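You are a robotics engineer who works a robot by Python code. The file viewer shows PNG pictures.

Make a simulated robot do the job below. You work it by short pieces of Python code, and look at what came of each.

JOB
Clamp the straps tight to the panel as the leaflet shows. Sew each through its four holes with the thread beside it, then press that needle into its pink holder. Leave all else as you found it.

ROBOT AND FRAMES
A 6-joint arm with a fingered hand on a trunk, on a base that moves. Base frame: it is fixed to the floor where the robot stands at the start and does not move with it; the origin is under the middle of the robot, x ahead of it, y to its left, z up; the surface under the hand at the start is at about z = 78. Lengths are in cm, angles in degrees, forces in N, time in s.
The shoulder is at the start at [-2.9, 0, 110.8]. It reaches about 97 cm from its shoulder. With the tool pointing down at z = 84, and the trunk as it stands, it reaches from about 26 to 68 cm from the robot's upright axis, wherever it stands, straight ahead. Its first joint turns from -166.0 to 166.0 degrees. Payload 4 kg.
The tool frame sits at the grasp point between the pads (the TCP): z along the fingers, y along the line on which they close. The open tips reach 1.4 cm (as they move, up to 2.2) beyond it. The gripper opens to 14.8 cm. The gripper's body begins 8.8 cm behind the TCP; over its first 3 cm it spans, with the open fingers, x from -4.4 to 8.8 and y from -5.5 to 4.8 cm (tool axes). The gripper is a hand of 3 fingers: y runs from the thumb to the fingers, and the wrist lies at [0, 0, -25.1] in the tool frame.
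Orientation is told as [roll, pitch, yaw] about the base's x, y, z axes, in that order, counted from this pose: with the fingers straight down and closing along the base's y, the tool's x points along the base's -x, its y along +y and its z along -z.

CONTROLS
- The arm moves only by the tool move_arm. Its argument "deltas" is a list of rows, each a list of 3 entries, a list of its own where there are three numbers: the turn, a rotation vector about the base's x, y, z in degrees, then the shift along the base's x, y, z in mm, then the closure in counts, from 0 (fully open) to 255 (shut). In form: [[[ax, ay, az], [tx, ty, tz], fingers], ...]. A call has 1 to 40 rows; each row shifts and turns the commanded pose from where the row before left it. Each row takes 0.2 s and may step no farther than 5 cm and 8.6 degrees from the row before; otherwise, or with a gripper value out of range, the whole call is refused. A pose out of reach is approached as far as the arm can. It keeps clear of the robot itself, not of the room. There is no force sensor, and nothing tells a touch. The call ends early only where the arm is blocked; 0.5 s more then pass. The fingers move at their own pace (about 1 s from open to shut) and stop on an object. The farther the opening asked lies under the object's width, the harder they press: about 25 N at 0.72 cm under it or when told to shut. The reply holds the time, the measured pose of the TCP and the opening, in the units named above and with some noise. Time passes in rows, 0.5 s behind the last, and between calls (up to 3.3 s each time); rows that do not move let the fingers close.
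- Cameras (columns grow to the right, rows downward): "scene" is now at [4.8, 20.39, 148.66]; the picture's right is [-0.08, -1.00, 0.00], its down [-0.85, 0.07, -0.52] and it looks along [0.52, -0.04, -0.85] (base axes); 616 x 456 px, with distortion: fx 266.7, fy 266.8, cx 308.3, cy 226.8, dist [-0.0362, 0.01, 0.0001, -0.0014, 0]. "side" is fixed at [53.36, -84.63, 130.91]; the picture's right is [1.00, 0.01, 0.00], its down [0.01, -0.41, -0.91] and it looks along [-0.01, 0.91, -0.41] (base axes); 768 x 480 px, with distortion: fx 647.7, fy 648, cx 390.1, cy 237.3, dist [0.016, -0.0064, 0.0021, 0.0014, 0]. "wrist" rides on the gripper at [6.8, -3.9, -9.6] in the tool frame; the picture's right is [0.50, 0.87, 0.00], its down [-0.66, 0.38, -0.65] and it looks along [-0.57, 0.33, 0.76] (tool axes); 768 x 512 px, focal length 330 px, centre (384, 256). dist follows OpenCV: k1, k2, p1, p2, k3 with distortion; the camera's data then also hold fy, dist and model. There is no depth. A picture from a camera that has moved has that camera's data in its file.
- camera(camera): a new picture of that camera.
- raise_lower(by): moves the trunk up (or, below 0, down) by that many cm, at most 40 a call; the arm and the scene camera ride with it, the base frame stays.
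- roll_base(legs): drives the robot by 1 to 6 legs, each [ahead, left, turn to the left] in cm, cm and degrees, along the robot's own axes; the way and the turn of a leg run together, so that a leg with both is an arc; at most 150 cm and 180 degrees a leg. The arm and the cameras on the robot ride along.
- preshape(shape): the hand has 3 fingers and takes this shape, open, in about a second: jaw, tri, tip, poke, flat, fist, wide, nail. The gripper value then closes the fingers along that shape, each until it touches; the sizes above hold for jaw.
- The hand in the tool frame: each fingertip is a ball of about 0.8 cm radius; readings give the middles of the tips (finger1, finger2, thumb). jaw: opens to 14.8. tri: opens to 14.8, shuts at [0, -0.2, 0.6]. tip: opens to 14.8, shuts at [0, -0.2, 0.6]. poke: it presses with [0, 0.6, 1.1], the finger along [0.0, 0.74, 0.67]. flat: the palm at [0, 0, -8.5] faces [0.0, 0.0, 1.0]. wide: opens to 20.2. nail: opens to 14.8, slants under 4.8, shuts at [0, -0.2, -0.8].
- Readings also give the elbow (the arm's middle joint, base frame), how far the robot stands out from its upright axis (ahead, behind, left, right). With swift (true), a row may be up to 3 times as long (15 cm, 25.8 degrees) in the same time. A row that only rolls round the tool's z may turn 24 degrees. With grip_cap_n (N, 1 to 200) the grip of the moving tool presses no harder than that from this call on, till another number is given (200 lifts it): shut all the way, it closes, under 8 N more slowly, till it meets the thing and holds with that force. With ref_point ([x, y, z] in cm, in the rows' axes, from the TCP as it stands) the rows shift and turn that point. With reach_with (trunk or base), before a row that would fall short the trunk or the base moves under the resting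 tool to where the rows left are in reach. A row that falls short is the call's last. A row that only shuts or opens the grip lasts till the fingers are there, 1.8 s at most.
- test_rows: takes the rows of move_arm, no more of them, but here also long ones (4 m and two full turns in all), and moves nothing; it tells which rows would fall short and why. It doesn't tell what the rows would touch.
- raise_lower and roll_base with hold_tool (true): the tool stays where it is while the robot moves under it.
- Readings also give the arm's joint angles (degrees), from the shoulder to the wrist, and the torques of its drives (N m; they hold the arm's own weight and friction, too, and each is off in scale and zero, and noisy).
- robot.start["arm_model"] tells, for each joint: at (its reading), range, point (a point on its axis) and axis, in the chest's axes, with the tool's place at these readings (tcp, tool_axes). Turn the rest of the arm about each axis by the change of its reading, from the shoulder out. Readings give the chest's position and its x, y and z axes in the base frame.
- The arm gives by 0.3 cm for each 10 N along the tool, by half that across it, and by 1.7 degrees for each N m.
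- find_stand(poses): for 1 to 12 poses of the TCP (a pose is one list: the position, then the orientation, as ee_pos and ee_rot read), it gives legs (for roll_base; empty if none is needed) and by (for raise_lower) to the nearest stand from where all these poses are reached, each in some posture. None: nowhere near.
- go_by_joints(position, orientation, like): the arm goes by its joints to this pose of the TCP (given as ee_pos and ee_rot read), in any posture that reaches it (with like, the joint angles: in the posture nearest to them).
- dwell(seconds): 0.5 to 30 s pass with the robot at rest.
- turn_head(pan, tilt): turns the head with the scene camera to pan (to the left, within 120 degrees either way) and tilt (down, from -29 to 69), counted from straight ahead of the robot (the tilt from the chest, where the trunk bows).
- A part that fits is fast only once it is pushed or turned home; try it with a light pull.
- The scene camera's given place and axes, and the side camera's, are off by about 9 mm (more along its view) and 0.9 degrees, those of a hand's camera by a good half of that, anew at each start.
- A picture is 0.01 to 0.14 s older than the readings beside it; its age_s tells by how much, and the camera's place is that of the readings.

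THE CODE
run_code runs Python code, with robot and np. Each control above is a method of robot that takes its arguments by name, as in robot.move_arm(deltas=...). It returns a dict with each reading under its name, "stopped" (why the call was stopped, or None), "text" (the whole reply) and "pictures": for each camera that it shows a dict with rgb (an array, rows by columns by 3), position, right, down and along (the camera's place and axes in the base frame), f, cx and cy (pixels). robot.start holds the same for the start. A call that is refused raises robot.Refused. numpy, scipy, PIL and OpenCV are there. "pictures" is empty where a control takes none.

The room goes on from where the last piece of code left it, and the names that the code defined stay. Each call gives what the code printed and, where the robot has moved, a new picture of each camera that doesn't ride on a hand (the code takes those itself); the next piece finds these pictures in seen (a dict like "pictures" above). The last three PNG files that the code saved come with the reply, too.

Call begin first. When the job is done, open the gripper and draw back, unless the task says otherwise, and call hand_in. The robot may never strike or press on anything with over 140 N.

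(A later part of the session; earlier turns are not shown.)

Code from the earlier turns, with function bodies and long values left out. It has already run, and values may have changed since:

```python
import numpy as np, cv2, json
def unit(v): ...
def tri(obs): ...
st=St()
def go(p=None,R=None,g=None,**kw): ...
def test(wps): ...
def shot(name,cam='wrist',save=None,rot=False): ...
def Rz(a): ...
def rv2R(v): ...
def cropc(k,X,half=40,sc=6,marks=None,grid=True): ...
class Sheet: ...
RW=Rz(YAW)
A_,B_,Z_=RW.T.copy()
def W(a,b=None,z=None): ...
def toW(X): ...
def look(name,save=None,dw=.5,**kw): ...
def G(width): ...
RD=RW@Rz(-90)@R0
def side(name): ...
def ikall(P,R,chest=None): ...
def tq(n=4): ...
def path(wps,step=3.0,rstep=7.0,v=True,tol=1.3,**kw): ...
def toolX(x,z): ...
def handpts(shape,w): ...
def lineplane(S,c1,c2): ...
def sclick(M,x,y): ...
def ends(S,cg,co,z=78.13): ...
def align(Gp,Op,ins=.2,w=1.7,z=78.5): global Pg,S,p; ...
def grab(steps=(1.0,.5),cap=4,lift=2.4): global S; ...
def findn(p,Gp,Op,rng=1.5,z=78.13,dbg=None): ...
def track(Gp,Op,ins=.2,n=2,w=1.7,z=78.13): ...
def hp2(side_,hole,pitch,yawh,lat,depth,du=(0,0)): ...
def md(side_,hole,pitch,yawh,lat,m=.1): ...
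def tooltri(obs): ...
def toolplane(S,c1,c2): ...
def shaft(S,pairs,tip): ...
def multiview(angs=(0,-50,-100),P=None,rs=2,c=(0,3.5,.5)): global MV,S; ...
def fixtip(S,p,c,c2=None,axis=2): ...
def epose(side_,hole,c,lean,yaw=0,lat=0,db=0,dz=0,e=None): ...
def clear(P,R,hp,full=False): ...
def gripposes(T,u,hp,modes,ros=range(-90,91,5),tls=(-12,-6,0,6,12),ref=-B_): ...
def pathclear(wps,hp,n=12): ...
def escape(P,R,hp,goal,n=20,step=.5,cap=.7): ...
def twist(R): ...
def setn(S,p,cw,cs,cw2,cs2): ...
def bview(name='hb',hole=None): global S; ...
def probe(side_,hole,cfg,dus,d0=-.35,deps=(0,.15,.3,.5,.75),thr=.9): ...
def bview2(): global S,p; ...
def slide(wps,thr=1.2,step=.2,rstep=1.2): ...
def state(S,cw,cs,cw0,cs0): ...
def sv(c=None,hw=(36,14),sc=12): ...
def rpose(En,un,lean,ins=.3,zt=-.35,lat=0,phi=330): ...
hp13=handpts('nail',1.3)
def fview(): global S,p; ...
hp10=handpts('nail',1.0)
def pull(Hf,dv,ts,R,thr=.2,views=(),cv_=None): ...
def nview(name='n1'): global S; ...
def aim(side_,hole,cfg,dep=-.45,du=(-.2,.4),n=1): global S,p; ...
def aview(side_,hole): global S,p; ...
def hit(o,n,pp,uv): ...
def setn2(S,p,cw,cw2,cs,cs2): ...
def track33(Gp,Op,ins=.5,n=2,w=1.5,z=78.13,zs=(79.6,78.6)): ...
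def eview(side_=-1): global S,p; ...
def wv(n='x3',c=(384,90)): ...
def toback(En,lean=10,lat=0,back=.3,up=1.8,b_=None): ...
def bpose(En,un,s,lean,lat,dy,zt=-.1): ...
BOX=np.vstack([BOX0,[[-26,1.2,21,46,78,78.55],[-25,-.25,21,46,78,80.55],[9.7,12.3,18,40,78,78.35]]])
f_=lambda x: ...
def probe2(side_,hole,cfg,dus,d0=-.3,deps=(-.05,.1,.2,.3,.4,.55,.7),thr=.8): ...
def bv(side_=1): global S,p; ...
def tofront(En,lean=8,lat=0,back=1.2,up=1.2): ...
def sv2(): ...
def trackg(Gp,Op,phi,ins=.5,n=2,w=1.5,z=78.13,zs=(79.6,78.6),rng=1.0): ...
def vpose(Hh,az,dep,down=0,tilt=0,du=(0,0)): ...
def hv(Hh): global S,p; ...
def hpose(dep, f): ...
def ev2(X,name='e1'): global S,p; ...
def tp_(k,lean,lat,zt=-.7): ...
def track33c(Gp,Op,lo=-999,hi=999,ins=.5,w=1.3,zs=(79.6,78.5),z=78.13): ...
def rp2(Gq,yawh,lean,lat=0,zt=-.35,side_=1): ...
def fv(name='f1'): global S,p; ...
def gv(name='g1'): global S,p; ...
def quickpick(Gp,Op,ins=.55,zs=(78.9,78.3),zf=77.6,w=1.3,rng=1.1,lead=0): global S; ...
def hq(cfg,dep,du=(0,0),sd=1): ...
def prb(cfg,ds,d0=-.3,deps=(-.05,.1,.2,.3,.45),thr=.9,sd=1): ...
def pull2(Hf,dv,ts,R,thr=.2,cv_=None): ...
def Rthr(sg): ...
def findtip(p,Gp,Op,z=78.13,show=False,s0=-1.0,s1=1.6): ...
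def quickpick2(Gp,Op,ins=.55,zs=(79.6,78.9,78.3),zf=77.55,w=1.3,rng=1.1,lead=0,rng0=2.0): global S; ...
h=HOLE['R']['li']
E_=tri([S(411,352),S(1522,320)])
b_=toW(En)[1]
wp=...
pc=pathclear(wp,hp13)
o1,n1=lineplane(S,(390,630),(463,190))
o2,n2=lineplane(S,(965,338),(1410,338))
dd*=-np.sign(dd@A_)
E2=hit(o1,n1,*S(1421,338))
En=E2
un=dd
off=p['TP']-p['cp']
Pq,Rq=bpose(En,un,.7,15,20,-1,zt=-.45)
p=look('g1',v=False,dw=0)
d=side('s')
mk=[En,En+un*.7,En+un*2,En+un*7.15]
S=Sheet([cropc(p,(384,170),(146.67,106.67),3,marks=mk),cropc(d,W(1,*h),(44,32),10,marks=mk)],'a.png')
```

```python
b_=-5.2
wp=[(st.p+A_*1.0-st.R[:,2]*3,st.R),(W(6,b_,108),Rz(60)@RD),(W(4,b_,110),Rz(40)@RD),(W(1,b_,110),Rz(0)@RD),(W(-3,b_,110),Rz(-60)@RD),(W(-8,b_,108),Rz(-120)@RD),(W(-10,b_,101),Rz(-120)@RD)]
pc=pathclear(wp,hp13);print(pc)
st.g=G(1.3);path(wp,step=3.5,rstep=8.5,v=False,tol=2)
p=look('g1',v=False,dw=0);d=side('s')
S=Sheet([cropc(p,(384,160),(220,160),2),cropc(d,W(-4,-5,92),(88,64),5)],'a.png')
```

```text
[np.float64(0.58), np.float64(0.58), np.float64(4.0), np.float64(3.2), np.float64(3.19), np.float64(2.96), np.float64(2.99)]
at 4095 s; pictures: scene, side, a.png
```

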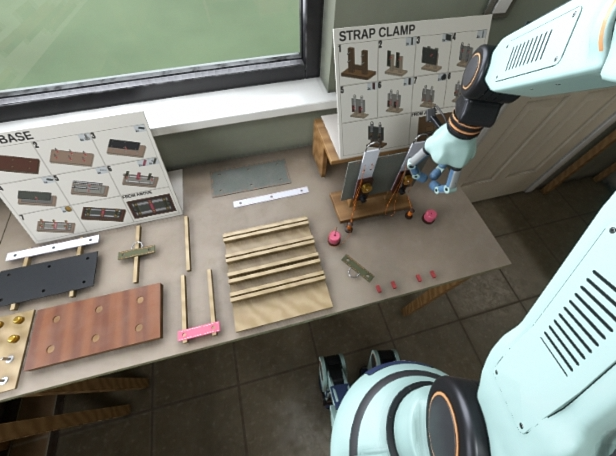

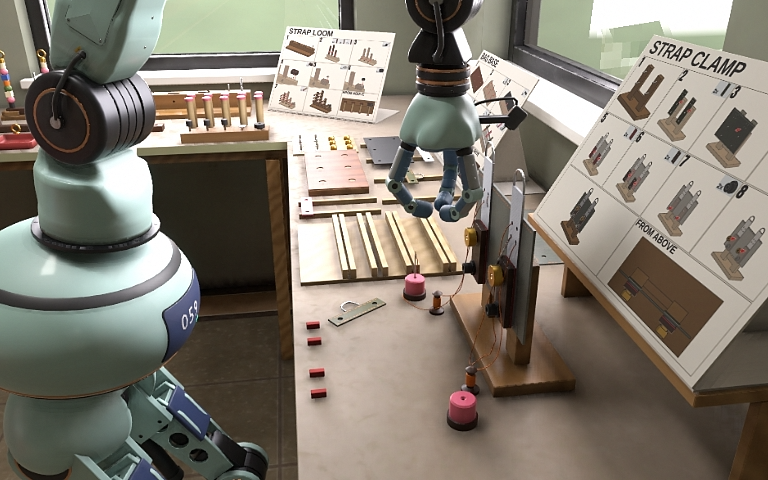

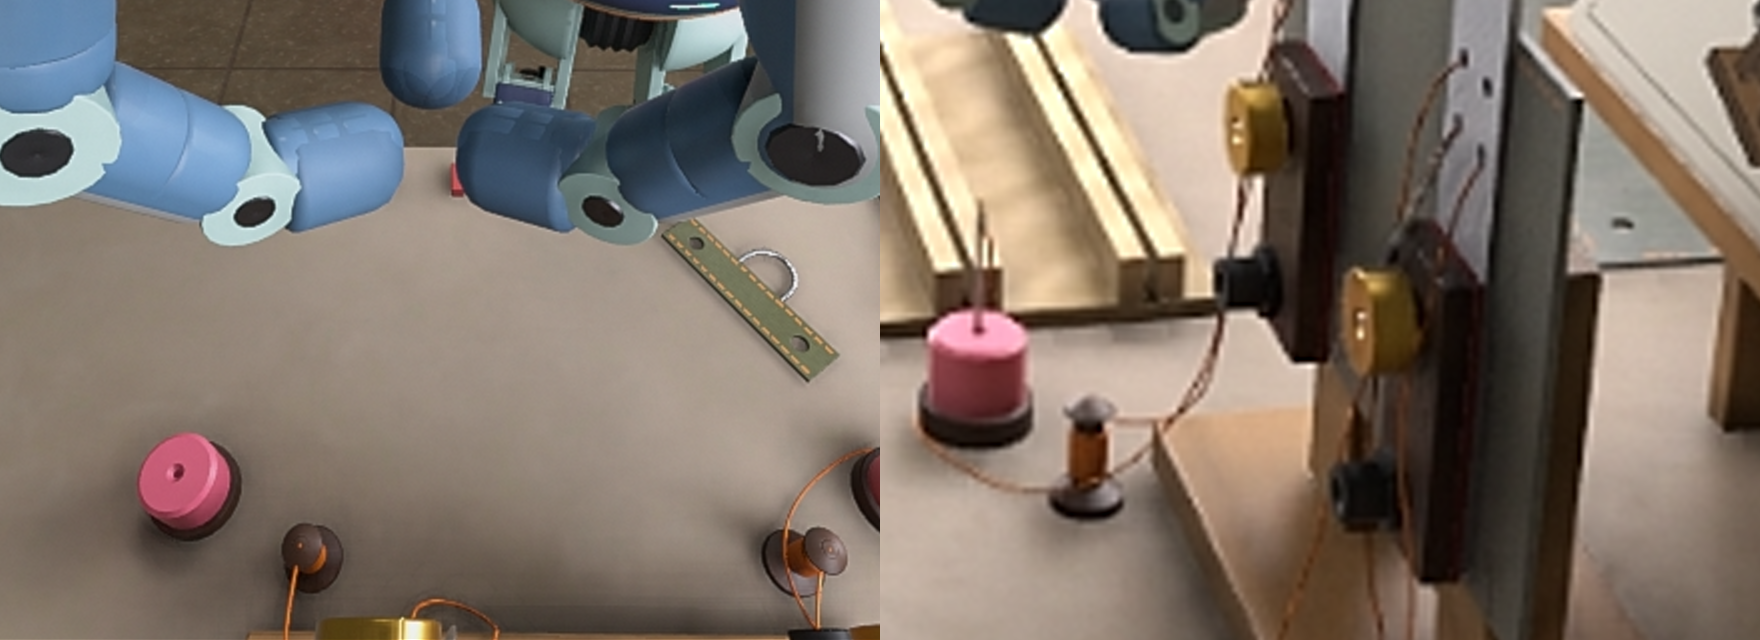

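```python
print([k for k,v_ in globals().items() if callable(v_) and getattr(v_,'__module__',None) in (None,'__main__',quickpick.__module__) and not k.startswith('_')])
d=side('s');ps=shot('sc','scene')
S=Sheet([cropc(d,W(-2,-5,90),(40,60),10),cropc(ps,W(-2,-5,90),(25,37.5),16)],'a.png')
```

```text
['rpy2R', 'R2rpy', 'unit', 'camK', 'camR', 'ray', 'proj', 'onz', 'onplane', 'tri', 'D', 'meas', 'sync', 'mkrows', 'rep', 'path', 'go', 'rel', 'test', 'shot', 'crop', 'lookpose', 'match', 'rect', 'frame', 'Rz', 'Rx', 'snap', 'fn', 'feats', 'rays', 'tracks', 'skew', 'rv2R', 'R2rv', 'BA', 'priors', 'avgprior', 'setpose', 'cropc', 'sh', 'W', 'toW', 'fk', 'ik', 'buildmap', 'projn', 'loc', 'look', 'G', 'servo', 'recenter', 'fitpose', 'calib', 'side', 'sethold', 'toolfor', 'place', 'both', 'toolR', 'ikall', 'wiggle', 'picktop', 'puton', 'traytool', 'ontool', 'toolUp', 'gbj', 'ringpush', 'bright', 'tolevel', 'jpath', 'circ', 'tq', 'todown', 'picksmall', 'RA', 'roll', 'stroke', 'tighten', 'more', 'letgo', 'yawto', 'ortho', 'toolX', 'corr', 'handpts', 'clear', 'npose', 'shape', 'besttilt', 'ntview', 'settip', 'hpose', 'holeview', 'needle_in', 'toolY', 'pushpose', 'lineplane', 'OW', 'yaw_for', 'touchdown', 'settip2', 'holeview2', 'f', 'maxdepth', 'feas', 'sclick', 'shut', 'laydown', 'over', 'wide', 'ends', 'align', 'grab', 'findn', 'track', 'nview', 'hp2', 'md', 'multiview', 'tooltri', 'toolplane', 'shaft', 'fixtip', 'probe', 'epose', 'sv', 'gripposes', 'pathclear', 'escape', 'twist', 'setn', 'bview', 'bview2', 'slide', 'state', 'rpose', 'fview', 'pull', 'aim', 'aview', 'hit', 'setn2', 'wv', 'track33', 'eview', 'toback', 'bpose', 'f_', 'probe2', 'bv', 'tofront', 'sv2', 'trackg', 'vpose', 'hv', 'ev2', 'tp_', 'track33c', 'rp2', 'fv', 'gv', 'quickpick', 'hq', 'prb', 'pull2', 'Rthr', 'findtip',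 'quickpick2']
at 4098 s; pictures: a.png
```

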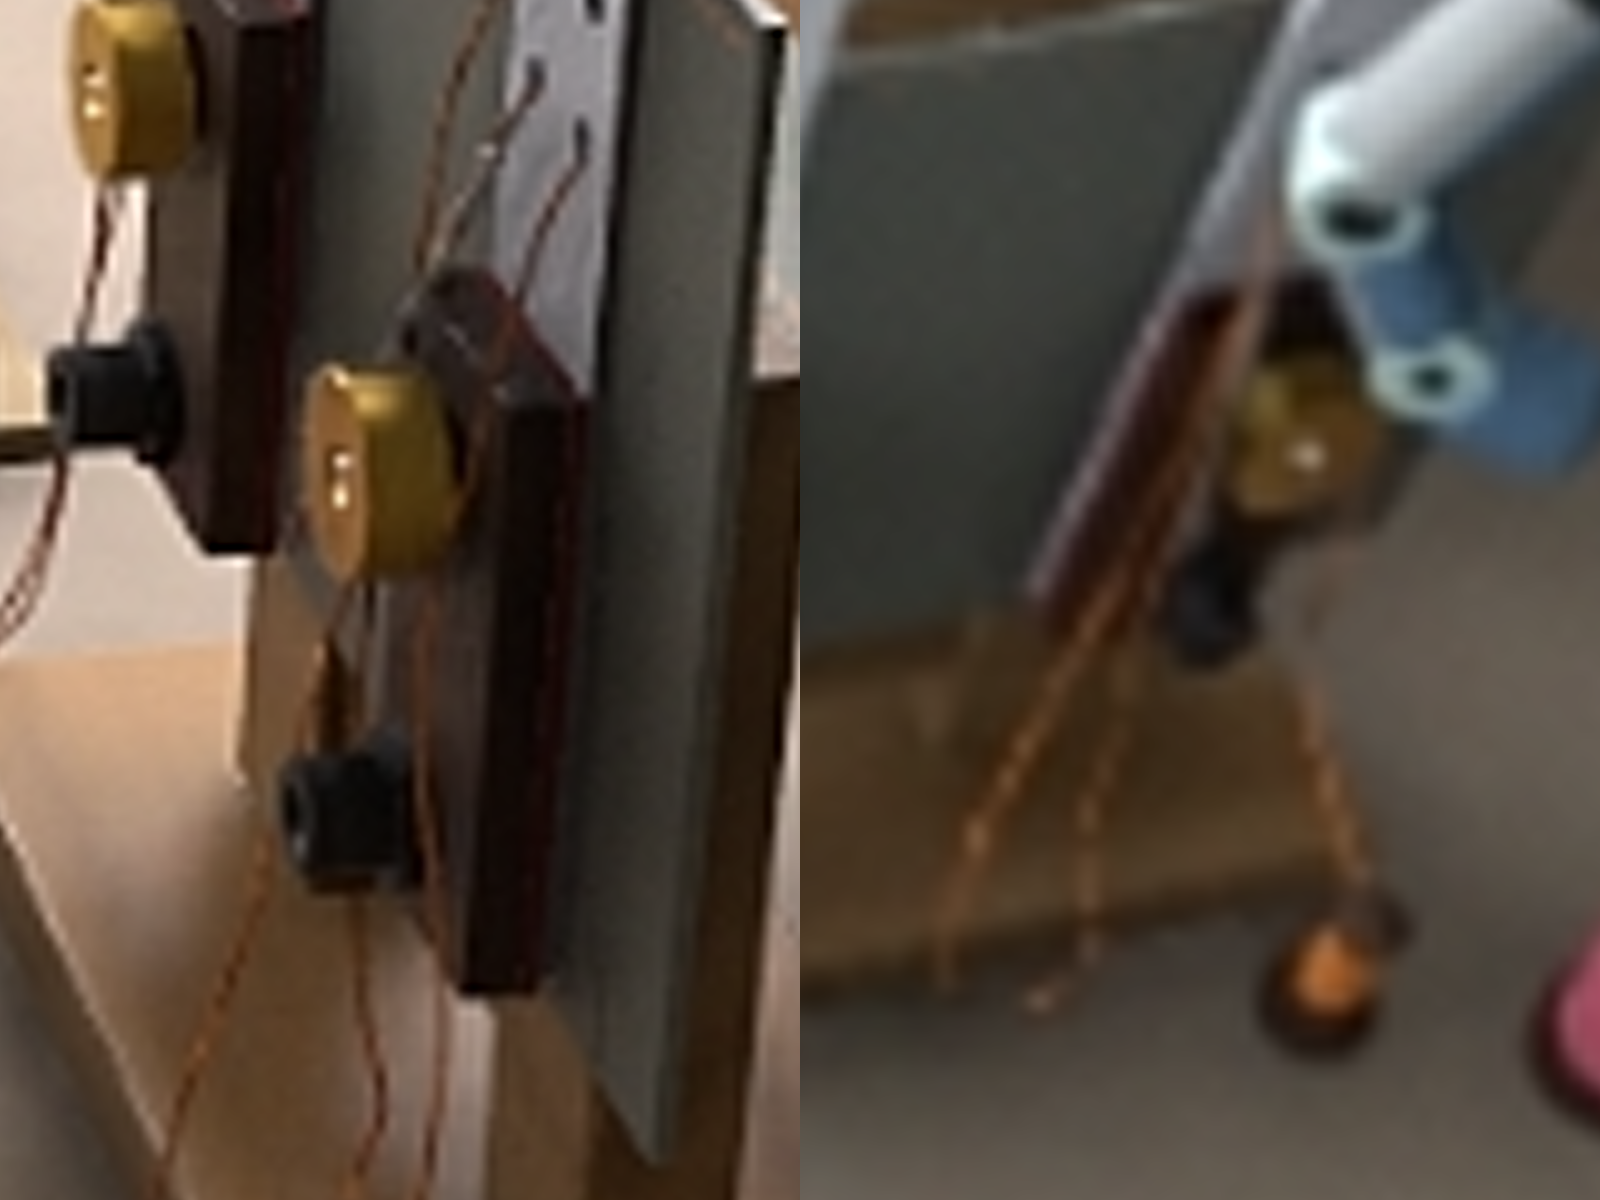

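```python
print(np.round(BOX,1))
for yaw in (60,-120):
  for ln in (0,20,35):
    R_=rv2R(-B_*np.radians(ln))@Rz(yaw)@RD;print(yaw,ln,np.round(RW.T@R_[:,2],2),[np.round(q) for q in ikall(W(-10,-3,92),R_)])
```

```text
[[ -0.5  -0.2 -11.5  11.5  84.  101. ]
 [ -3.8   6.9 -11.9  11.9  78.   79.7]
 [  7.8  30.  -30.   12.6  91.7  93.4]
 [-30.   40.  -60.  100.   70.   78. ]
 [ -0.8  -0.5  -7.9  -4.1  85.  104. ]
 [ -0.2   0.1  -8.3  -3.7  85.  100.4]
 [ -1.9  -0.8  -8.   -4.   85.6  94.4]
 [ -3.4  -1.9  -7.4  -4.6  91.1  93.9]
 [ -3.5  -1.9  -7.3  -4.7  86.2  88.8]
 [  0.1   2.3  -8.   -4.   79.   94.4]
 [-10.8  -7.3 -17.2 -13.6  78.   81.6]
 [ -7.6  -5.2 -11.2  -8.8  78.   81.6]
 [ -0.8  -0.5   4.2   8.   85.  104. ]
 [ -0.2   0.1   3.9   8.4  85.  100.4]
 [ -1.9  -0.8   4.    8.   85.6  94.4]
 [ -3.4  -1.9   4.6   7.4  91.1  93.9]
 [ -3.5  -1.9   4.7   7.3  86.2  88.8]
 [  0.1   2.3   4.    8.   79.   94.4]
 [-10.8  -7.3  13.6  17.2  78.   81.6]
 [ -7.6  -5.2   8.8  11.2  78.   81.6]
 [ 15.   30.   10.8  12.5  78.   92. ]
 [ -0.8  -0.4   7.5   7.9 104.  105.4]
 [ -0.8  -0.4   7.5   7.9 104.  105.7]
 [ -0.8  -0.4   7.3   7.7 104.  106. ]
 [ -0.8  -0.4   7.2   7.6 104.  106.3]
 [ -0.8  -0.4   6.9   7.3 104.  106.6]
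 [ -0.8  -0.4   6.6   7.  104.  106.7]
 [ -0.8  -0.4   6.3   6.7 104.  106.9]
 [ -0.8  -0.4   6.    6.4 104.  106.9]
 [ -0.8  -0.4   5.6   6.  104.  106.9]
 [ -0.8  -0.4   5.3   5.7 104.  106.7]
 [ -0.8  -0.4   5.    5.4 104.  106.6]
 [ -0.8  -0.4   4.7   5.1 104.  106.3]
 [ -0.8  -0.4   4.6   5.  104.  106. ]
 [ -0.8  -0.4   4.4   4.8 104.  105.7]
 [ -0.8  -0.4   4.4   4.8 104.  105.4]
 [ -0.8  -0.4  -4.6  -4.2 104.  105.4]
 [ -0.8  -0.4  -4.7  -4.3 104.  105.7]
 [ -0.8  -0.4  -4.8  -4.4 104.  106. ]
 [ -0.8  -0.4  -5.   -4.6 104.  106.3]
 [ -0.8  -0.4  -5.2  -4.8 104.  106.6]
 [ -0.8  -0.4  -5.5  -5.1 104.  106.7]
 [ -0.8  -0.4  -5.8  -5.4 104.  106.9]
 [ -0.8  -0.4  -6.2  -5.8 104.  106.9]
 [ -0.8  -0.4  -6.5  -6.1 104.  106.9]
 [ -0.8  -0.4  -6.8  -6.4 104.  106.7]
 [ -0.8  -0.4  -7.1  -6.7 104.  106.6]
 [ -0.8  -0.4  -7.4  -7.  104.  106.3]
 [ -0.8  -0.4  -7.6  -7.2 104.  106. ]
 [ -0.8  -0.4  -7.7  -7.3 104.  105.7]
 [ -0.8  -0.4  -7.7  -7.3 104.  105.4]
 [-26.    1.2  21.   46.   78.   78.6]
 [-25.   -0.2  21.   46.   78.   80.6]
 [  9.7  12.3  18.   40.   78.   78.4]]
60 0 [ 0.  0. -1.] [array([ 12.,  21.,   0., 113.,   3.,  39., -83.]), array([  12.,   21.,    0.,  113., -177.,  -39.,   97.])]
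60 20 [ 0.34  0.   -0.94] [array([  16.,   15.,    0.,  128.,   46.,   15., -128.]), array([  16.,   15.,    0.,  128., -134.,  -15.,   52.])]
60 35 [ 0.57  0.   -0.82] [array([ 21.,  15.,   0., 138., -58., -23., -28.]), array([ 21.,  15.,   0., 138., 122.,  23., 152.])]
-120 0 [ 0.  0. -1.] [array([ 12.,  21.,   0., 113.,   3.,  39.,  97.]), array([  12.,   21.,    0.,  113., -177.,  -39.,  -83.])]
-120 20 [ 0.34  0.   -0.94] [array([ 16.,  15.,   0., 128.,  46.,  15.,  52.]), array([  16.,   15.,    0.,  128., -134.,  -15., -128.])]
-120 35 [ 0.57  0.   -0.82] [array([ 21.,  15.,   0., 138., 122.,  23., -28.]), array([ 21.,  15.,   0., 138., -58., -23., 152.])]
at 4098 s; pictures: none, as the robot has not moved
```

```python
wp=[(W(-15,-4,100),Rz(-120)@RD),(W(-15,-2,98),Rz(-30)@RD),(W(-14,0,92),Rz(60)@RD)]
print(pathclear(wp,hp13));path(wp,step=3,rstep=8,v=False)
p=look('g1');d=side('s')
S=Sheet([cropc(p,W(-2,-4,90),(130,150),4)],'a.png')
```

```text
[np.float64(2.99), np.float64(5.07), np.float64(5.94)]
loc n 0 corr [0. 0. 0. 0. 0. 0.] tool W [-14.22   0.2   92.02] vs cmd [-0.22  0.2   0.02] [0.04 0.02 0.44]
at 4109 s; pictures: scene, side, a.png
```

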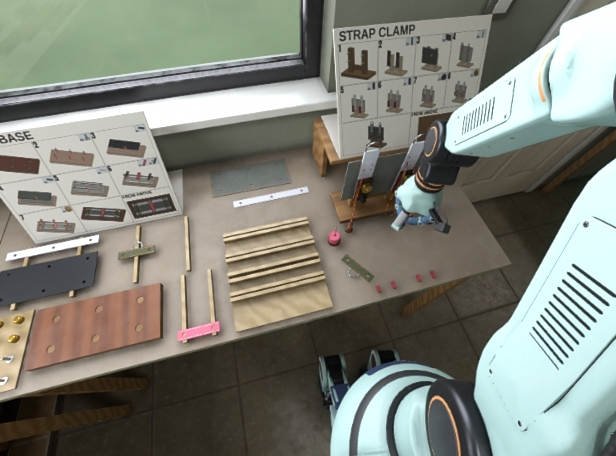

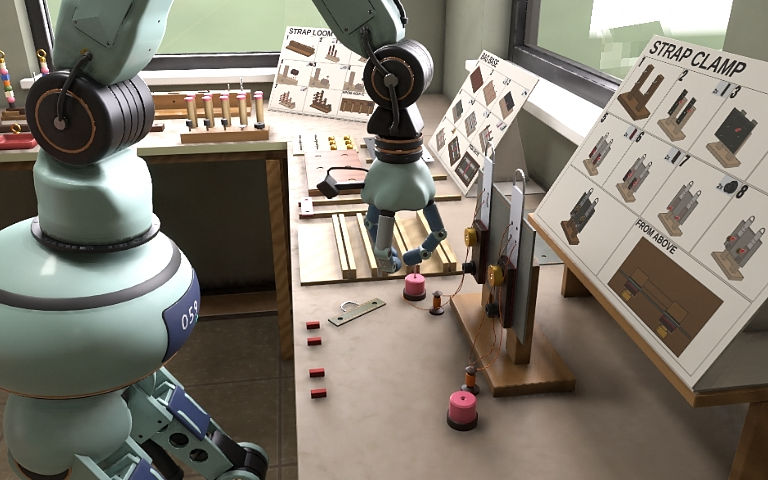

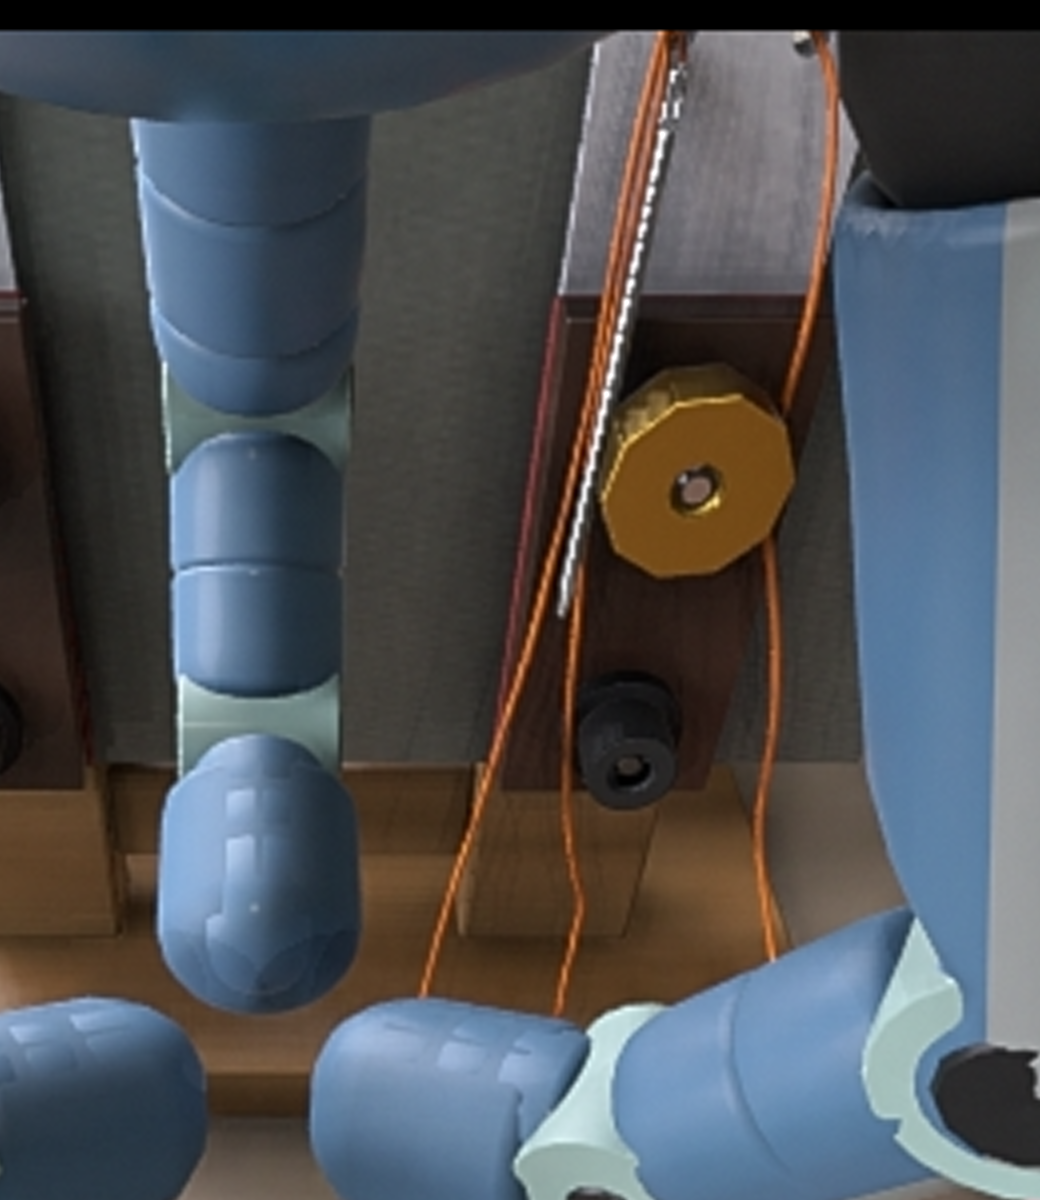

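```python
go(W(-14,-1.5,84.5),step=2,v=False)
p=look('g1');d=side('s')
S=Sheet([cropc(p,W(-4,-4,84),(110,137.5),4),cropc(d,W(-4,-4,84),(36.67,45.84),12)],'a.png')
```

```text
loc n 0 corr [0. 0. 0. 0. 0. 0.] tool W [-14.28  -1.34  84.53] vs cmd [-0.28  0.16  0.03] [0.02 0.06 0.4 ]
at 4115 s; pictures: scene, side, a.png
```

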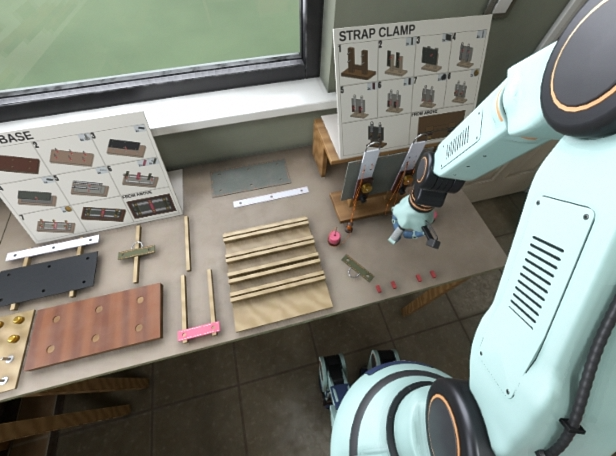

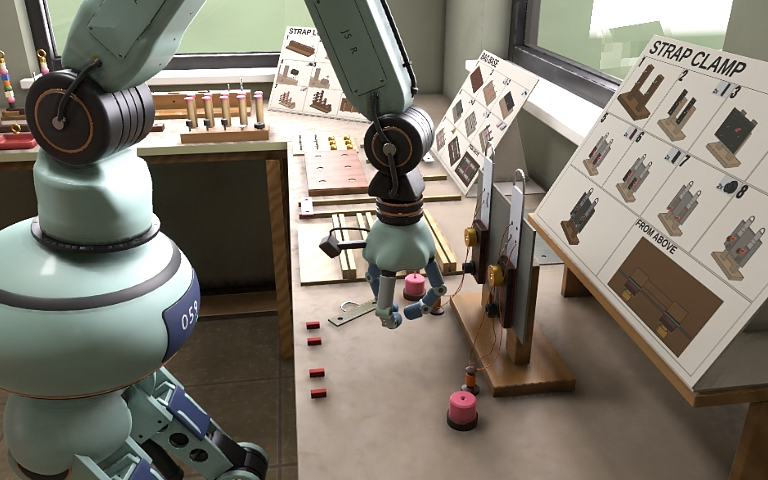

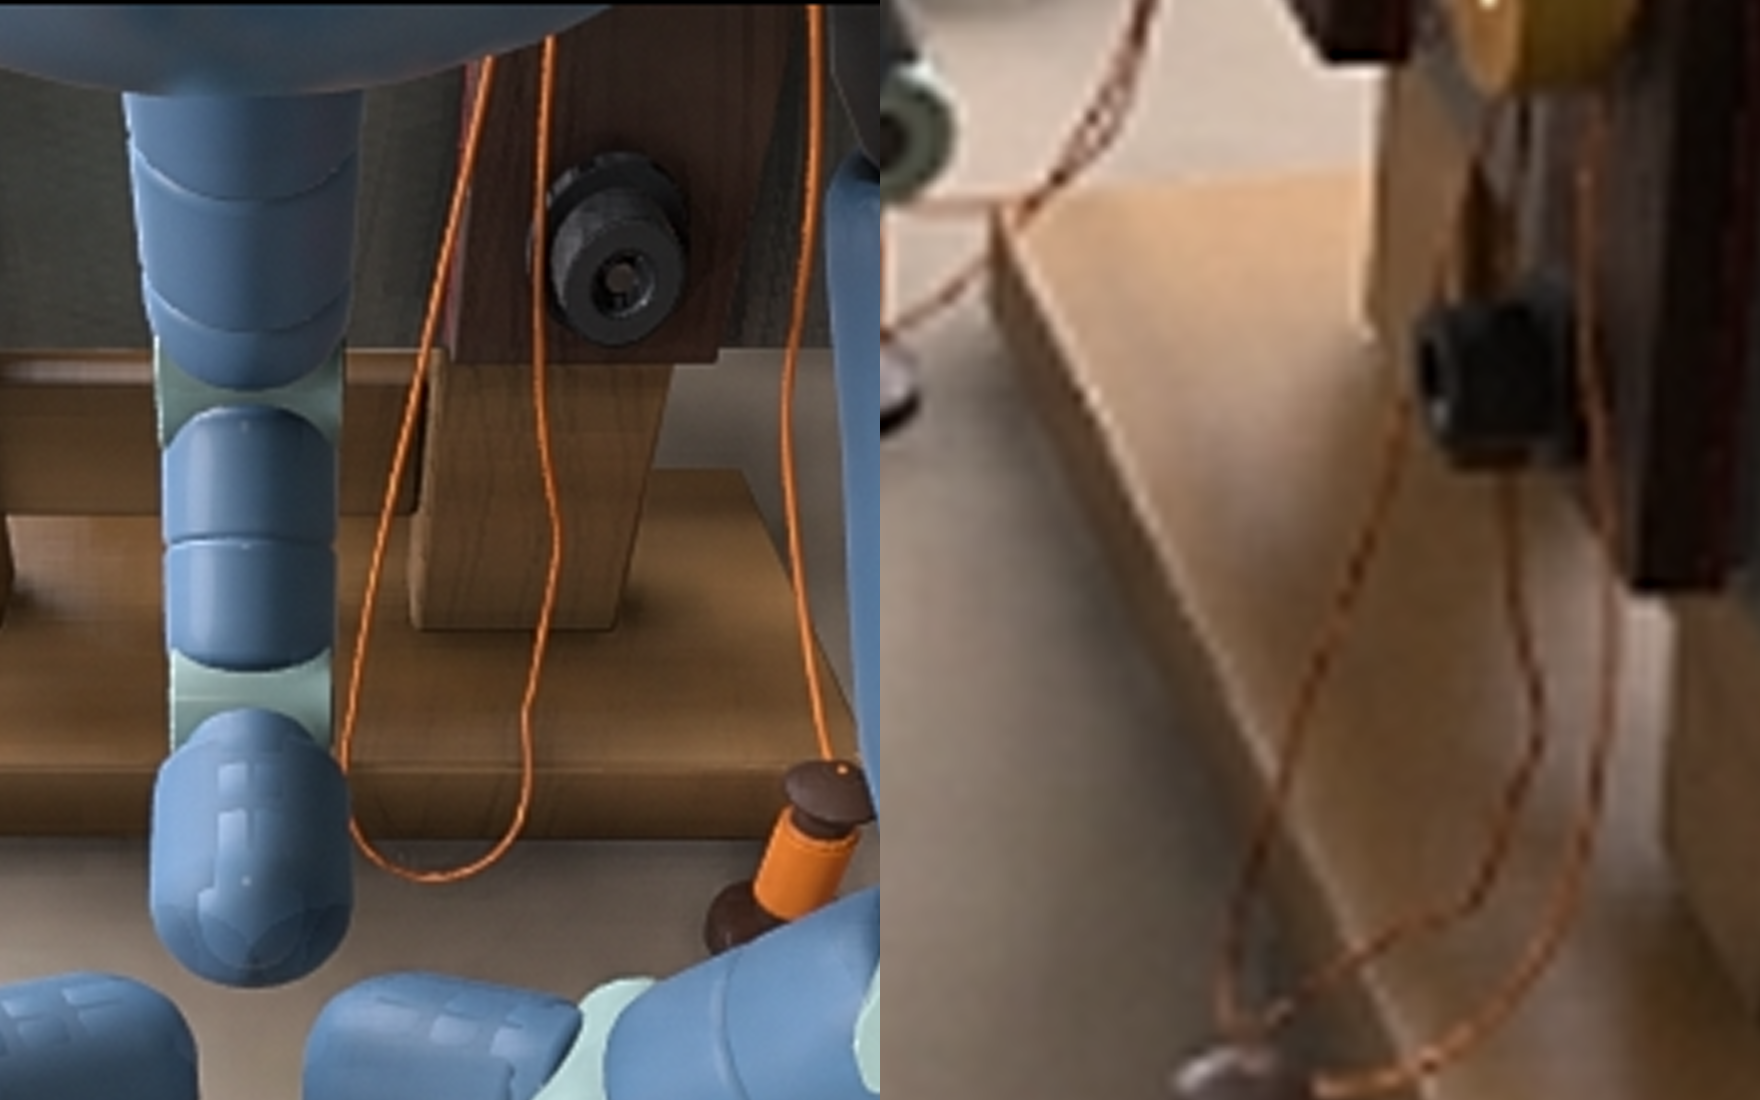

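```python
for cw,cs in [((557,540),(1540,720)),((527,710),(1475,905)),((435,880),(1240,1035)),((522,820),(1330,975)),((345,770),(1240,900)),((385,510),(1345,610))]:
    X,e=tri([S(*cw),S(*cs)]);print(toW(X),e)
def curve3(cws,css,n=12):
    """points along the wrist polyline, matched to the side polyline by the epipolar rule"""
    out=[];cs=np.array(css,float);t=np.linspace(0,len(cs)-1,200);C=np.c_[np.interp(t,range(len(cs)),cs[:,0]),np.interp(t,range(len(cs)),cs[:,1])]
    for cw in cws:
        r_=[tri([S(*cw),S(*c)]) for c in C];i=int(np.argmin([np.abs(np.array(x[1])).sum() for x in r_]));out.append(r_[i][0]);print(cw,np.round(C[i]),toW(r_[i][0]),r_[i][1])
    return np.array(out)
Le=curve3([(540,400),(557,540),(540,640),(527,710),(528,770),(520,825),(490,862),(440,880)],[(1508,480),(1515,600),(1540,720),(1515,810),(1475,905),(1400,930),(1330,975),(1275,1015),(1240,1040)])
```

```text
[-2.09 -6.21 83.07] [array([-0.3, -0.9]), array([ 0.2, -0.4])]
[-2.68 -5.98 80.34] [array([0.5, 1.7]), array([-0.5,  0.8])]
[-4.75 -4.46 77.91] [array([-0.2, -0.8]), array([ 0.3, -0.3])]
[-4.33 -5.81 79.34] [array([0.9, 3.2]), array([-1. ,  1.4])]
[-4.12 -2.97 79.25] [array([-2.8, -8.3]), array([ 2.3, -3.7])]
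[-3.33 -3.49 83.59] [array([ -3.9, -11. ]), array([ 2. , -4.7])]
(540, 400) [1509.  490.] [-2.44 -5.48 85.57] [array([0., 0.]), array([-0.,  0.])]
(557, 540) [1537.  707.] [-2.15 -6.17 83.16] [array([-0., -0.]), array([ 0., -0.])]
(540, 640) [1505.  834.] [-2.39 -6.11 81.45] [array([0. , 0.2]), array([-0. ,  0.1])]
(527, 710) [1449.  914.] [-2.91 -5.98 80.37] [array([0. , 0.1]), array([-0.,  0.])]
(528, 770) [1356.  958.] [-3.95 -5.95 79.86] [array([-0., -0.]), array([ 0., -0.])]
(520, 825) [1291. 1004.] [-4.64 -5.81 79.21] [array([0. , 0.1]), array([-0.,  0.])]
(490, 862) [1254. 1030.] [-4.9  -5.35 78.56] [array([-0., -0.]), array([ 0., -0.])]
(440, 880) [1250. 1033.] [-4.69 -4.54 77.93] [array([-0., -0.]), array([ 0., -0.])]
at 4115 s; pictures: none, as the robot has not moved
```

```python
Lu=curve3([(430,320),(385,510),(360,660),(343,780),(360,850)],[(1445,290),(1400,430),(1345,610),(1290,750),(1245,880),(1225,970),(1232,1030)])
def dens(L,n=4):
    t=np.arange(0,len(L)-1+1e-9,1/n);X=np.c_[[np.interp(t,range(len(L)),L[:,k]) for k in range(3)]].T;T=np.gradient(X,axis=0);return X,T/np.linalg.norm(T,axis=1)[:,None]
res=[]
for nm,L in (('eye',Le),('ui',Lu)):
    X,T=dens(L,2)
    for x,t in zip(X,T):
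        if toW(x)[2]<78.5: continue
        for az in range(-60,61,15):
            for tl in range(15,91,12):
                z=(A_*np.cos(np.radians(az))+B_*np.sin(np.radians(az)))*np.sin(np.radians(tl))-Z_*np.cos(np.radians(tl))
                if abs(z@t)>.55: continue
                tp=unit(t-z*(z@t))
                for ph in range(0,360,60):
                    for dph in (-15,0,15):
                        ax=np.array([np.cos(np.radians(ph+dph)),np.sin(np.radians(ph+dph)),0]);R_=toolX(tp,z)@toolX(ax,[0,0,1.]).T
                        P_=x-R_@np.array([0,0,-.6]);c_=clear(P_,R_,hp13)
                        if c_>0: res.append((c_,nm,toW(x),az,tl,ph+dph,abs(z@t),P_,R_))
for nm in ('eye','ui'):
    r_=sorted([x for x in res if x[1]==nm],key=lambda x:-x[0]);print(nm,len(r_))
    for x in r_[:10]: print(round(x[0],2),x[2],x[3:6],round(x[6],2),[np.round(q) for q in ikall(x[7],x[8])][:2])
```

```text
(430, 320) [1438.  311.] [-2.79 -3.7  86.84] [array([0., 0.]), array([-0.,  0.])]
(385, 510) [1380.  494.] [-3.15 -3.22 84.21] [array([-0. , -0.1]), array([ 0., -0.])]
(360, 660) [1326.  659.] [-3.58 -2.93 81.84] [array([0.1, 0.2]), array([-0. ,  0.1])]
(343, 780) [1269.  811.] [-4.06 -2.72 79.71] [array([-0. , -0.1]), array([ 0. , -0.1])]
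(360, 850) [1236.  919.] [-4.48 -3.06 78.47] [array([-0., -0.]), array([ 0., -0.])]
eye 5
0.21 [-2.27 -6.14 82.31] (-15, 51, 45) 0.51 [array([ 14.,  41.,   0., 129., 170.,  50.,  48.]), array([  14.,   41.,    0.,  129.,  -10.,  -50., -132.])]
0.21 [-2.27 -6.14 82.31] (-15, 51, 285) 0.51 [array([ 14.,  41.,   0., 129., -10., -50., -12.])]
0.08 [-2.27 -6.14 82.31] (-15, 51, 165) 0.51 [array([ 14.,  41.,   0., 129., -11., -50., 108.]), array([ 14.,  41.,   0., 129., 169.,  50., -72.])]
0.03 [-3.43 -5.96 80.11] (0, 27, 45) 0.01 [array([ 17.,  38.,   0., 117., -59., -16., -98.]), array([ 17.,  38.,   0., 117., 121.,  16.,  82.])]
0.03 [-3.43 -5.96 80.11] (0, 27, 285) 0.01 [array([ 17.,  38.,   0., 117., -59., -16.,  22.]), array([  17.,   38.,    0.,  117.,  121.,   16., -158.])]
ui 427
1.5 [-3.36 -3.08 83.03] (30, 63, 120) 0.36 [array([ 31.,  50.,   0., 116., 107.,  65., -10.]), array([ 31.,  50.,   0., 116., -73., -65., 170.])]
1.5 [-3.36 -3.08 83.03] (30, 63, 240) 0.36 [array([  31.,   50.,    0.,  116.,  107.,   65., -130.]), array([ 31.,  50.,   0., 116., -73., -65.,  50.])]
1.19 [-3.36 -3.08 83.03] (30, 51, 0) 0.54 [array([ 28.,  43.,   0., 118., -77., -51., -61.]), array([ 28.,  43.,   0., 118., 103.,  51., 119.])]
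1.19 [-3.36 -3.08 83.03] (30, 51, 240) 0.54 [array([  28.,   43.,    0.,  117.,  103.,   51., -121.]), array([ 28.,  43.,   0., 117., -77., -51.,  59.])]
1.16 [-3.36 -3.08 83.03] (15, 63, 15) 0.32 [array([ 27.,  48.,   0., 126., -52., -67., -94.]), array([ 27.,  48.,   0., 126., 128.,  67.,  86.])]
1.16 [-3.36 -3.08 83.03] (15, 63, 135) 0.32 [array([ 27.,  48.,   0., 125., 128.,  67., -34.]), array([ 27.,  48.,   0., 125., -52., -67., 146.])]
1.16 [-3.36 -3.08 83.03] (15, 63, 255) 0.32 [array([ 27.,  48.,   0., 126., -52., -67.,  26.]), array([  27.,   48.,    0.,  125.,  128.,   67., -154.])]
1.14 [-3.36 -3.08 83.03] (15, 63, 120) 0.32 [array([ 27.,  48.,   0., 125., 128.,  67., -19.]), array([ 27.,  48.,   0., 125., -52., -67., 161.])]
1.14 [-3.36 -3.08 83.03] (15, 63, 240) 0.32 [array([  27.,   48.,    0.,  125.,  128.,   67., -139.]), array([ 27.,  48.,   0., 126., -52., -67.,  41.])]
1.11 [-3.36 -3.08 83.03] (0, 63, 120) 0.29 [array([ 20.,  48.,   0., 132., 151.,  71., -24.]), array([ 20.,  48.,   0., 132., -29., -71., 156.])]
at 4115 s; pictures: none, as the robot has not moved
```

```python
hp16=handpts('nail',1.6);xu=W(-3.36,-3.08,83.03);tu=unit(Lu[2]-Lu[1])
def cagep(az,tl,ph,dz=-1.5):
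    z=(A_*np.cos(np.radians(az))+B_*np.sin(np.radians(az)))*np.sin(np.radians(tl))-Z_*np.cos(np.radians(tl))
    tp=unit(tu-z*(z@tu));ax=np.array([np.cos(np.radians(ph)),np.sin(np.radians(ph)),0]);R_=toolX(tp,z)@toolX(ax,[0,0,1.]).T
    ay=np.array([-ax[1],ax[0],0]);sg=1 if ph%120==0 else -1
    return xu-R_@(np.array([0,0,dz])-ay*.3*sg),R_
for az,tl in [(15,63),(20,58),(25,60),(10,60)]:
    for ph in range(0,360,60):
        P_,R_=cagep(az,tl,ph);c_=clear(P_,R_,hp16,True)
        print(az,tl,ph,c_[0],c_[1],np.round(RW.T@R_@[6.95,-4.22,-9.88],1),[np.round(q) for q in ikall(P_,R_) if q[5]>0])
print(st.last['joint angles'],[ (j['range']) for j in robot.start['arm_model']['joints']] if 'joints' in robot.start['arm_model'] else robot.start['arm_model'])
```

```text
15 63 0 0.23 [  7.3  -4.3 -10.8   2. ] [-11.1  -6.   -2.3] [array([ 25.,  49.,   0., 125., 129.,  67., 101.])]
15 63 60 -0.92 [ 0.   -5.68 -4.02  0.92] [ -7.  -10.2   3.4] [array([ 26.,  49.,   0., 124., 129.,  66.,  42.])]
15 63 120 0.67 [-2.58  1.49 -1.17  0.8 ] [-4.4 -6.4 10.1] [array([ 25.,  49.,   0., 125., 129.,  67., -19.])]
15 63 180 -0.92 [ 4.92  2.84 -4.02  0.92] [-6.   1.5 11.2] [array([ 26.,  49.,   0., 124., 129.,  66., -78.])]
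15 63 240 0.67 [ 0.   -2.98 -1.17  0.8 ] [-10.1   5.6   5.6] [array([  25.,   49.,    0.,  125.,  129.,   67., -139.])]
15 63 300 -0.92 [-4.92  2.84 -4.02  0.92] [-12.6   1.9  -1.2] [array([ 26.,  49.,   0., 124., 129.,  66., 162.])]
20 58 0 0.64 [-3.19  1.84 -1.32  0.8 ] [-10.7  -6.9  -1.2] [array([ 26.,  46.,   0., 123., 122.,  59., 107.])]
20 58 60 -0.92 [ 0.   -5.68 -4.02  0.92] [ -5.8 -10.6   4.1] [array([ 27.,  47.,   0., 122., 121.,  59.,  47.])]
20 58 120 0.64 [ 0.   -3.69 -1.32  0.8 ] [-3.  -6.6 10.5] [array([ 26.,  46.,   0., 123., 122.,  59., -13.])]
20 58 180 -0.92 [ 4.92  2.84 -4.02  0.92] [-5.   1.2 11.7] [array([ 27.,  47.,   0., 122., 121.,  59., -73.])]
20 58 240 0.64 [ 3.19  1.84 -1.32  0.8 ] [-9.9  4.9  6.4] [array([  26.,   46.,    0.,  123.,  122.,   59., -133.])]
20 58 300 -0.92 [-4.92  2.84 -4.02  0.92] [-12.8   0.9  -0.1] [array([ 27.,  47.,   0., 122., 121.,  59., 167.])]
25 60 0 0.79 [  7.3  -4.3 -10.8   2. ] [-10.1  -7.7  -1.7] [array([ 28.,  48.,   0., 120., 115.,  61., 109.])]
25 60 60 -0.92 [ 0.   -5.68 -4.02  0.92] [ -5.  -11.2   3.7] [array([ 28.,  48.,   0., 119., 114.,  61.,  49.])]
25 60 120 0.9 [ 0.   -3.69 -1.32  0.8 ] [-2.7 -7.1 10.3] [array([ 28.,  48.,   0., 120., 115.,  61., -11.])]
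25 60 180 -0.92 [ 4.92  2.84 -4.02  0.92] [-5.4  0.5 11.6] [array([ 28.,  48.,   0., 119., 114.,  61., -71.])]
25 60 240 0.9 [ 3.19  1.84 -1.32  0.8 ] [-10.5   3.9   6.2] [array([  28.,   48.,    0.,  120.,  115.,   61., -131.])]
25 60 300 -0.92 [-4.92  2.84 -4.02  0.92] [-12.8  -0.2  -0.4] [array([ 28.,  48.,   0., 119., 114.,  61., 169.])]
10 60 0 0.44 [-3.19  1.84 -1.32  0.8 ] [-11.6  -5.1  -1.6] [array([ 23.,  47.,   0., 127., 137.,  63., 101.])]
10 60 60 -0.92 [ 0.   -5.68 -4.02  0.92] [-7.6 -9.5  4. ] [array([ 24.,  47.,   0., 126., 136.,  63.,  41.])]
10 60 120 0.44 [ 0.   -3.69 -1.32  0.8 ] [-4.4 -5.9 10.5] [array([ 23.,  47.,   0., 127., 137.,  63., -19.])]
10 60 180 -0.92 [ 4.92  2.84 -4.02  0.92] [-5.2  2.2 11.5] [array([ 24.,  47.,   0., 126., 136.,  63., -79.])]
10 60 240 0.44 [ 3.19  1.84 -1.32  0.8 ] [-9.3  6.5  5.9] [array([  23.,   47.,    0.,  127.,  137.,   63., -139.])]
10 60 300 -0.92 [-4.92  2.84 -4.02  0.92] [-12.5   2.9  -0.6] [array([ 24.,  47.,   0., 126., 136.,  63., 161.])]
[11.3, 25.6, 0.0, 122.7, 4.2, 23.6, -85.4] {'at': [22.4, 5.78, 0.0, 109.29, 3.84, 57.13, -114.27], 'range': [[-164.0, 164.0], [-84.0, 118.0], [0.0, 0.0], [2.0, 147.0], [-164.0, 164.0], [-115.0, 115.0], [-172.0, 172.0]], 'point': [[3.0, 0.0, -16.75], [3.0, 0.0, 0.0], [4.05, -0.43, 11.17], [9.98, -2.88, 36.87], [20.74, -7.31, 35.62], [40.42, -15.42, 25.67], [41.45, -15.42, 18.74]], 'axis': [[0.0, 0.0, -1.0], [0.3811, 0.9245, 0.0], [0.0, 0.0, 0.0], [0.3811, 0.9245, 0.0], [0.8374, -0.3452, -0.4237], [0.4065, 0.9117, 0.0606], [0.1476, -0.0001, -0.989]], 'slides': [False, False, False, False, False, False, False], 'tcp': [44.12, -15.43, 0.87], 'tool_axes': [[-0.989, -0.0001, -0.1476], [-0.0001, 1.0, -0.0001], [0.1476, -0.0001, -0.989]]}
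at 4115 s; pictures: none, as the robot has not moved
```

```python
Pc,Rc=cagep(20,58,120);zc=Rc[:,2]
Rm=rv2R(A_*np.radians(25))@Rz(20)@RD
wp=[(W(-16,-3,92),st.R),(W(-16,-5,92),Rm),(Pc-zc*11+Z_*2,Rc),(Pc-zc*4,Rc)]
print(pathclear(wp,hp16),test(wp),[np.round(q) for q in ikall(*wp[1])])
st.g=G(1.6);path(wp,step=2.5,rstep=6)
p=look('g1');d=side('s');mk=list(Lu)+list(Le)
S=Sheet([cropc(p,(384,256),(220,160),2,marks=mk),cropc(d,W(-5,-4,84),(55,40),8,marks=mk)],'a.png')
```

```text
[np.float64(4.87), np.float64(6.22), np.float64(6.22), np.float64(1.85)] every row is in reach
fingertips at the last pose, as now bent (base frame): [[62.4, -10.3, 84.4], [60.9, -8.4, 83.8], [62.2, -8.3, 85.9]] [array([ 29.,  25.,   0., 111.,  28.,  56., -79.]), array([  29.,   25.,    0.,  111., -152.,  -56.,  101.])]
t4128 pos [62.3  -8.59 84.52] rot [-56.2  16.4 130.6] err [-0.53  0.32  0.12] [-0.48  0.02  0.6 ] w 1.57 q [30.4, 42.2, 0.0, 127.8, 117.3, 60.3, -14.4] 
loc n 0 corr [0. 0. 0. 0. 0. 0.] tool W [-5.79 -3.23 84.49] vs cmd [-0.36  0.28  0.09] [-0.33  0.06  0.39]
at 4129 s; pictures: scene, side, a.png
```

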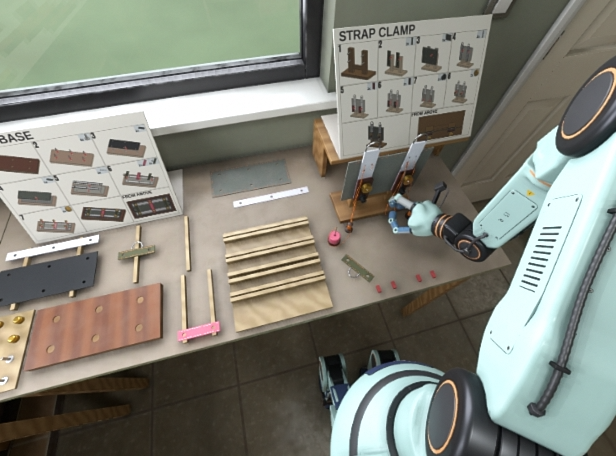

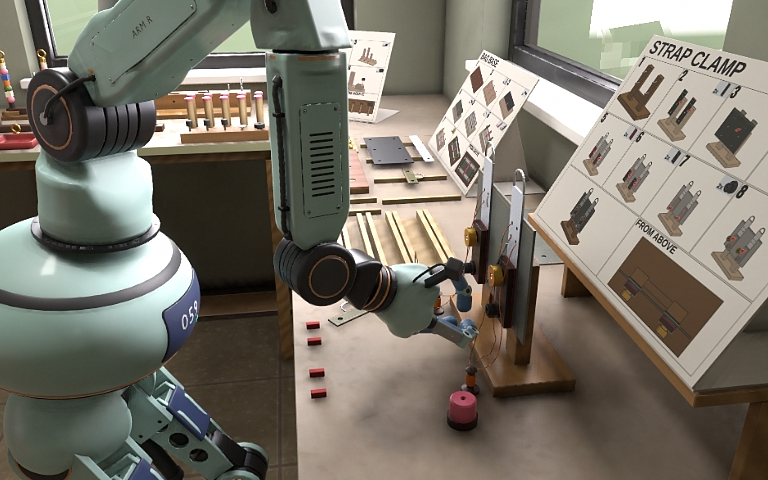

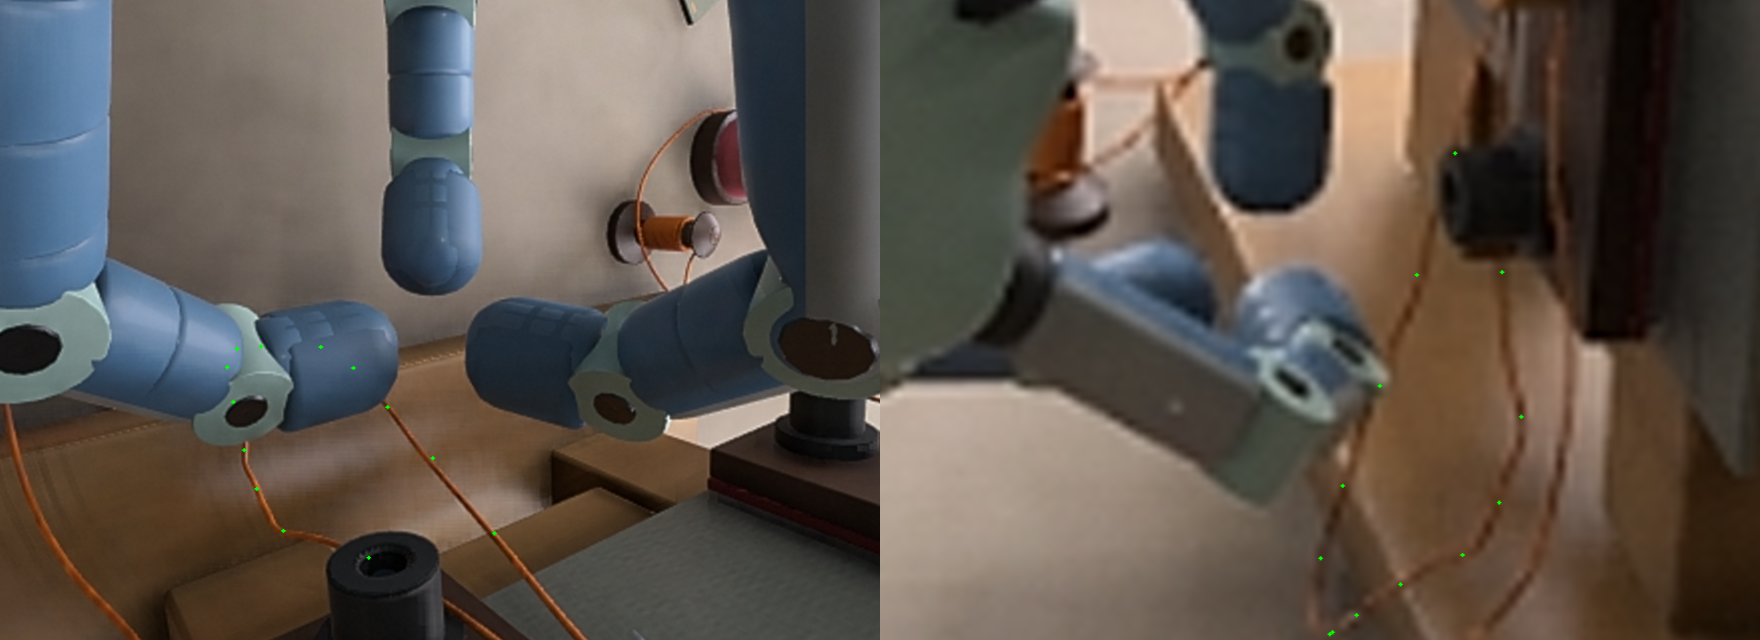

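```python
off=p['TP']-p['cp'];t0=tq(2);ims=[]
for k in (1.5,0):
    go(Pc-off-zc*k,step=.4,v=False);print(np.round(tq(1)-t0,2));p=look('g1',v=False,dw=0);ims.append(cropc(p,(384,230),(146.67,106.67),3,marks=[xu]))
d=side('s');print(p['TR'].T@(xu-p['TP']))
S=Sheet(ims+[cropc(d,W(-3,-4,90),(110,80),4),cropc(d,W(-4,-4,84),(55,40),8)],'a.png',2)
```

```text
[-0.23 -0.34  0.38 -0.14  0.02  0.04 -0.07]
[-0.1  -0.86  0.   -0.36  0.07  0.04  0.01]
[ 0.23  0.06 -1.55]
at 4139 s; pictures: scene, side, a.png
```

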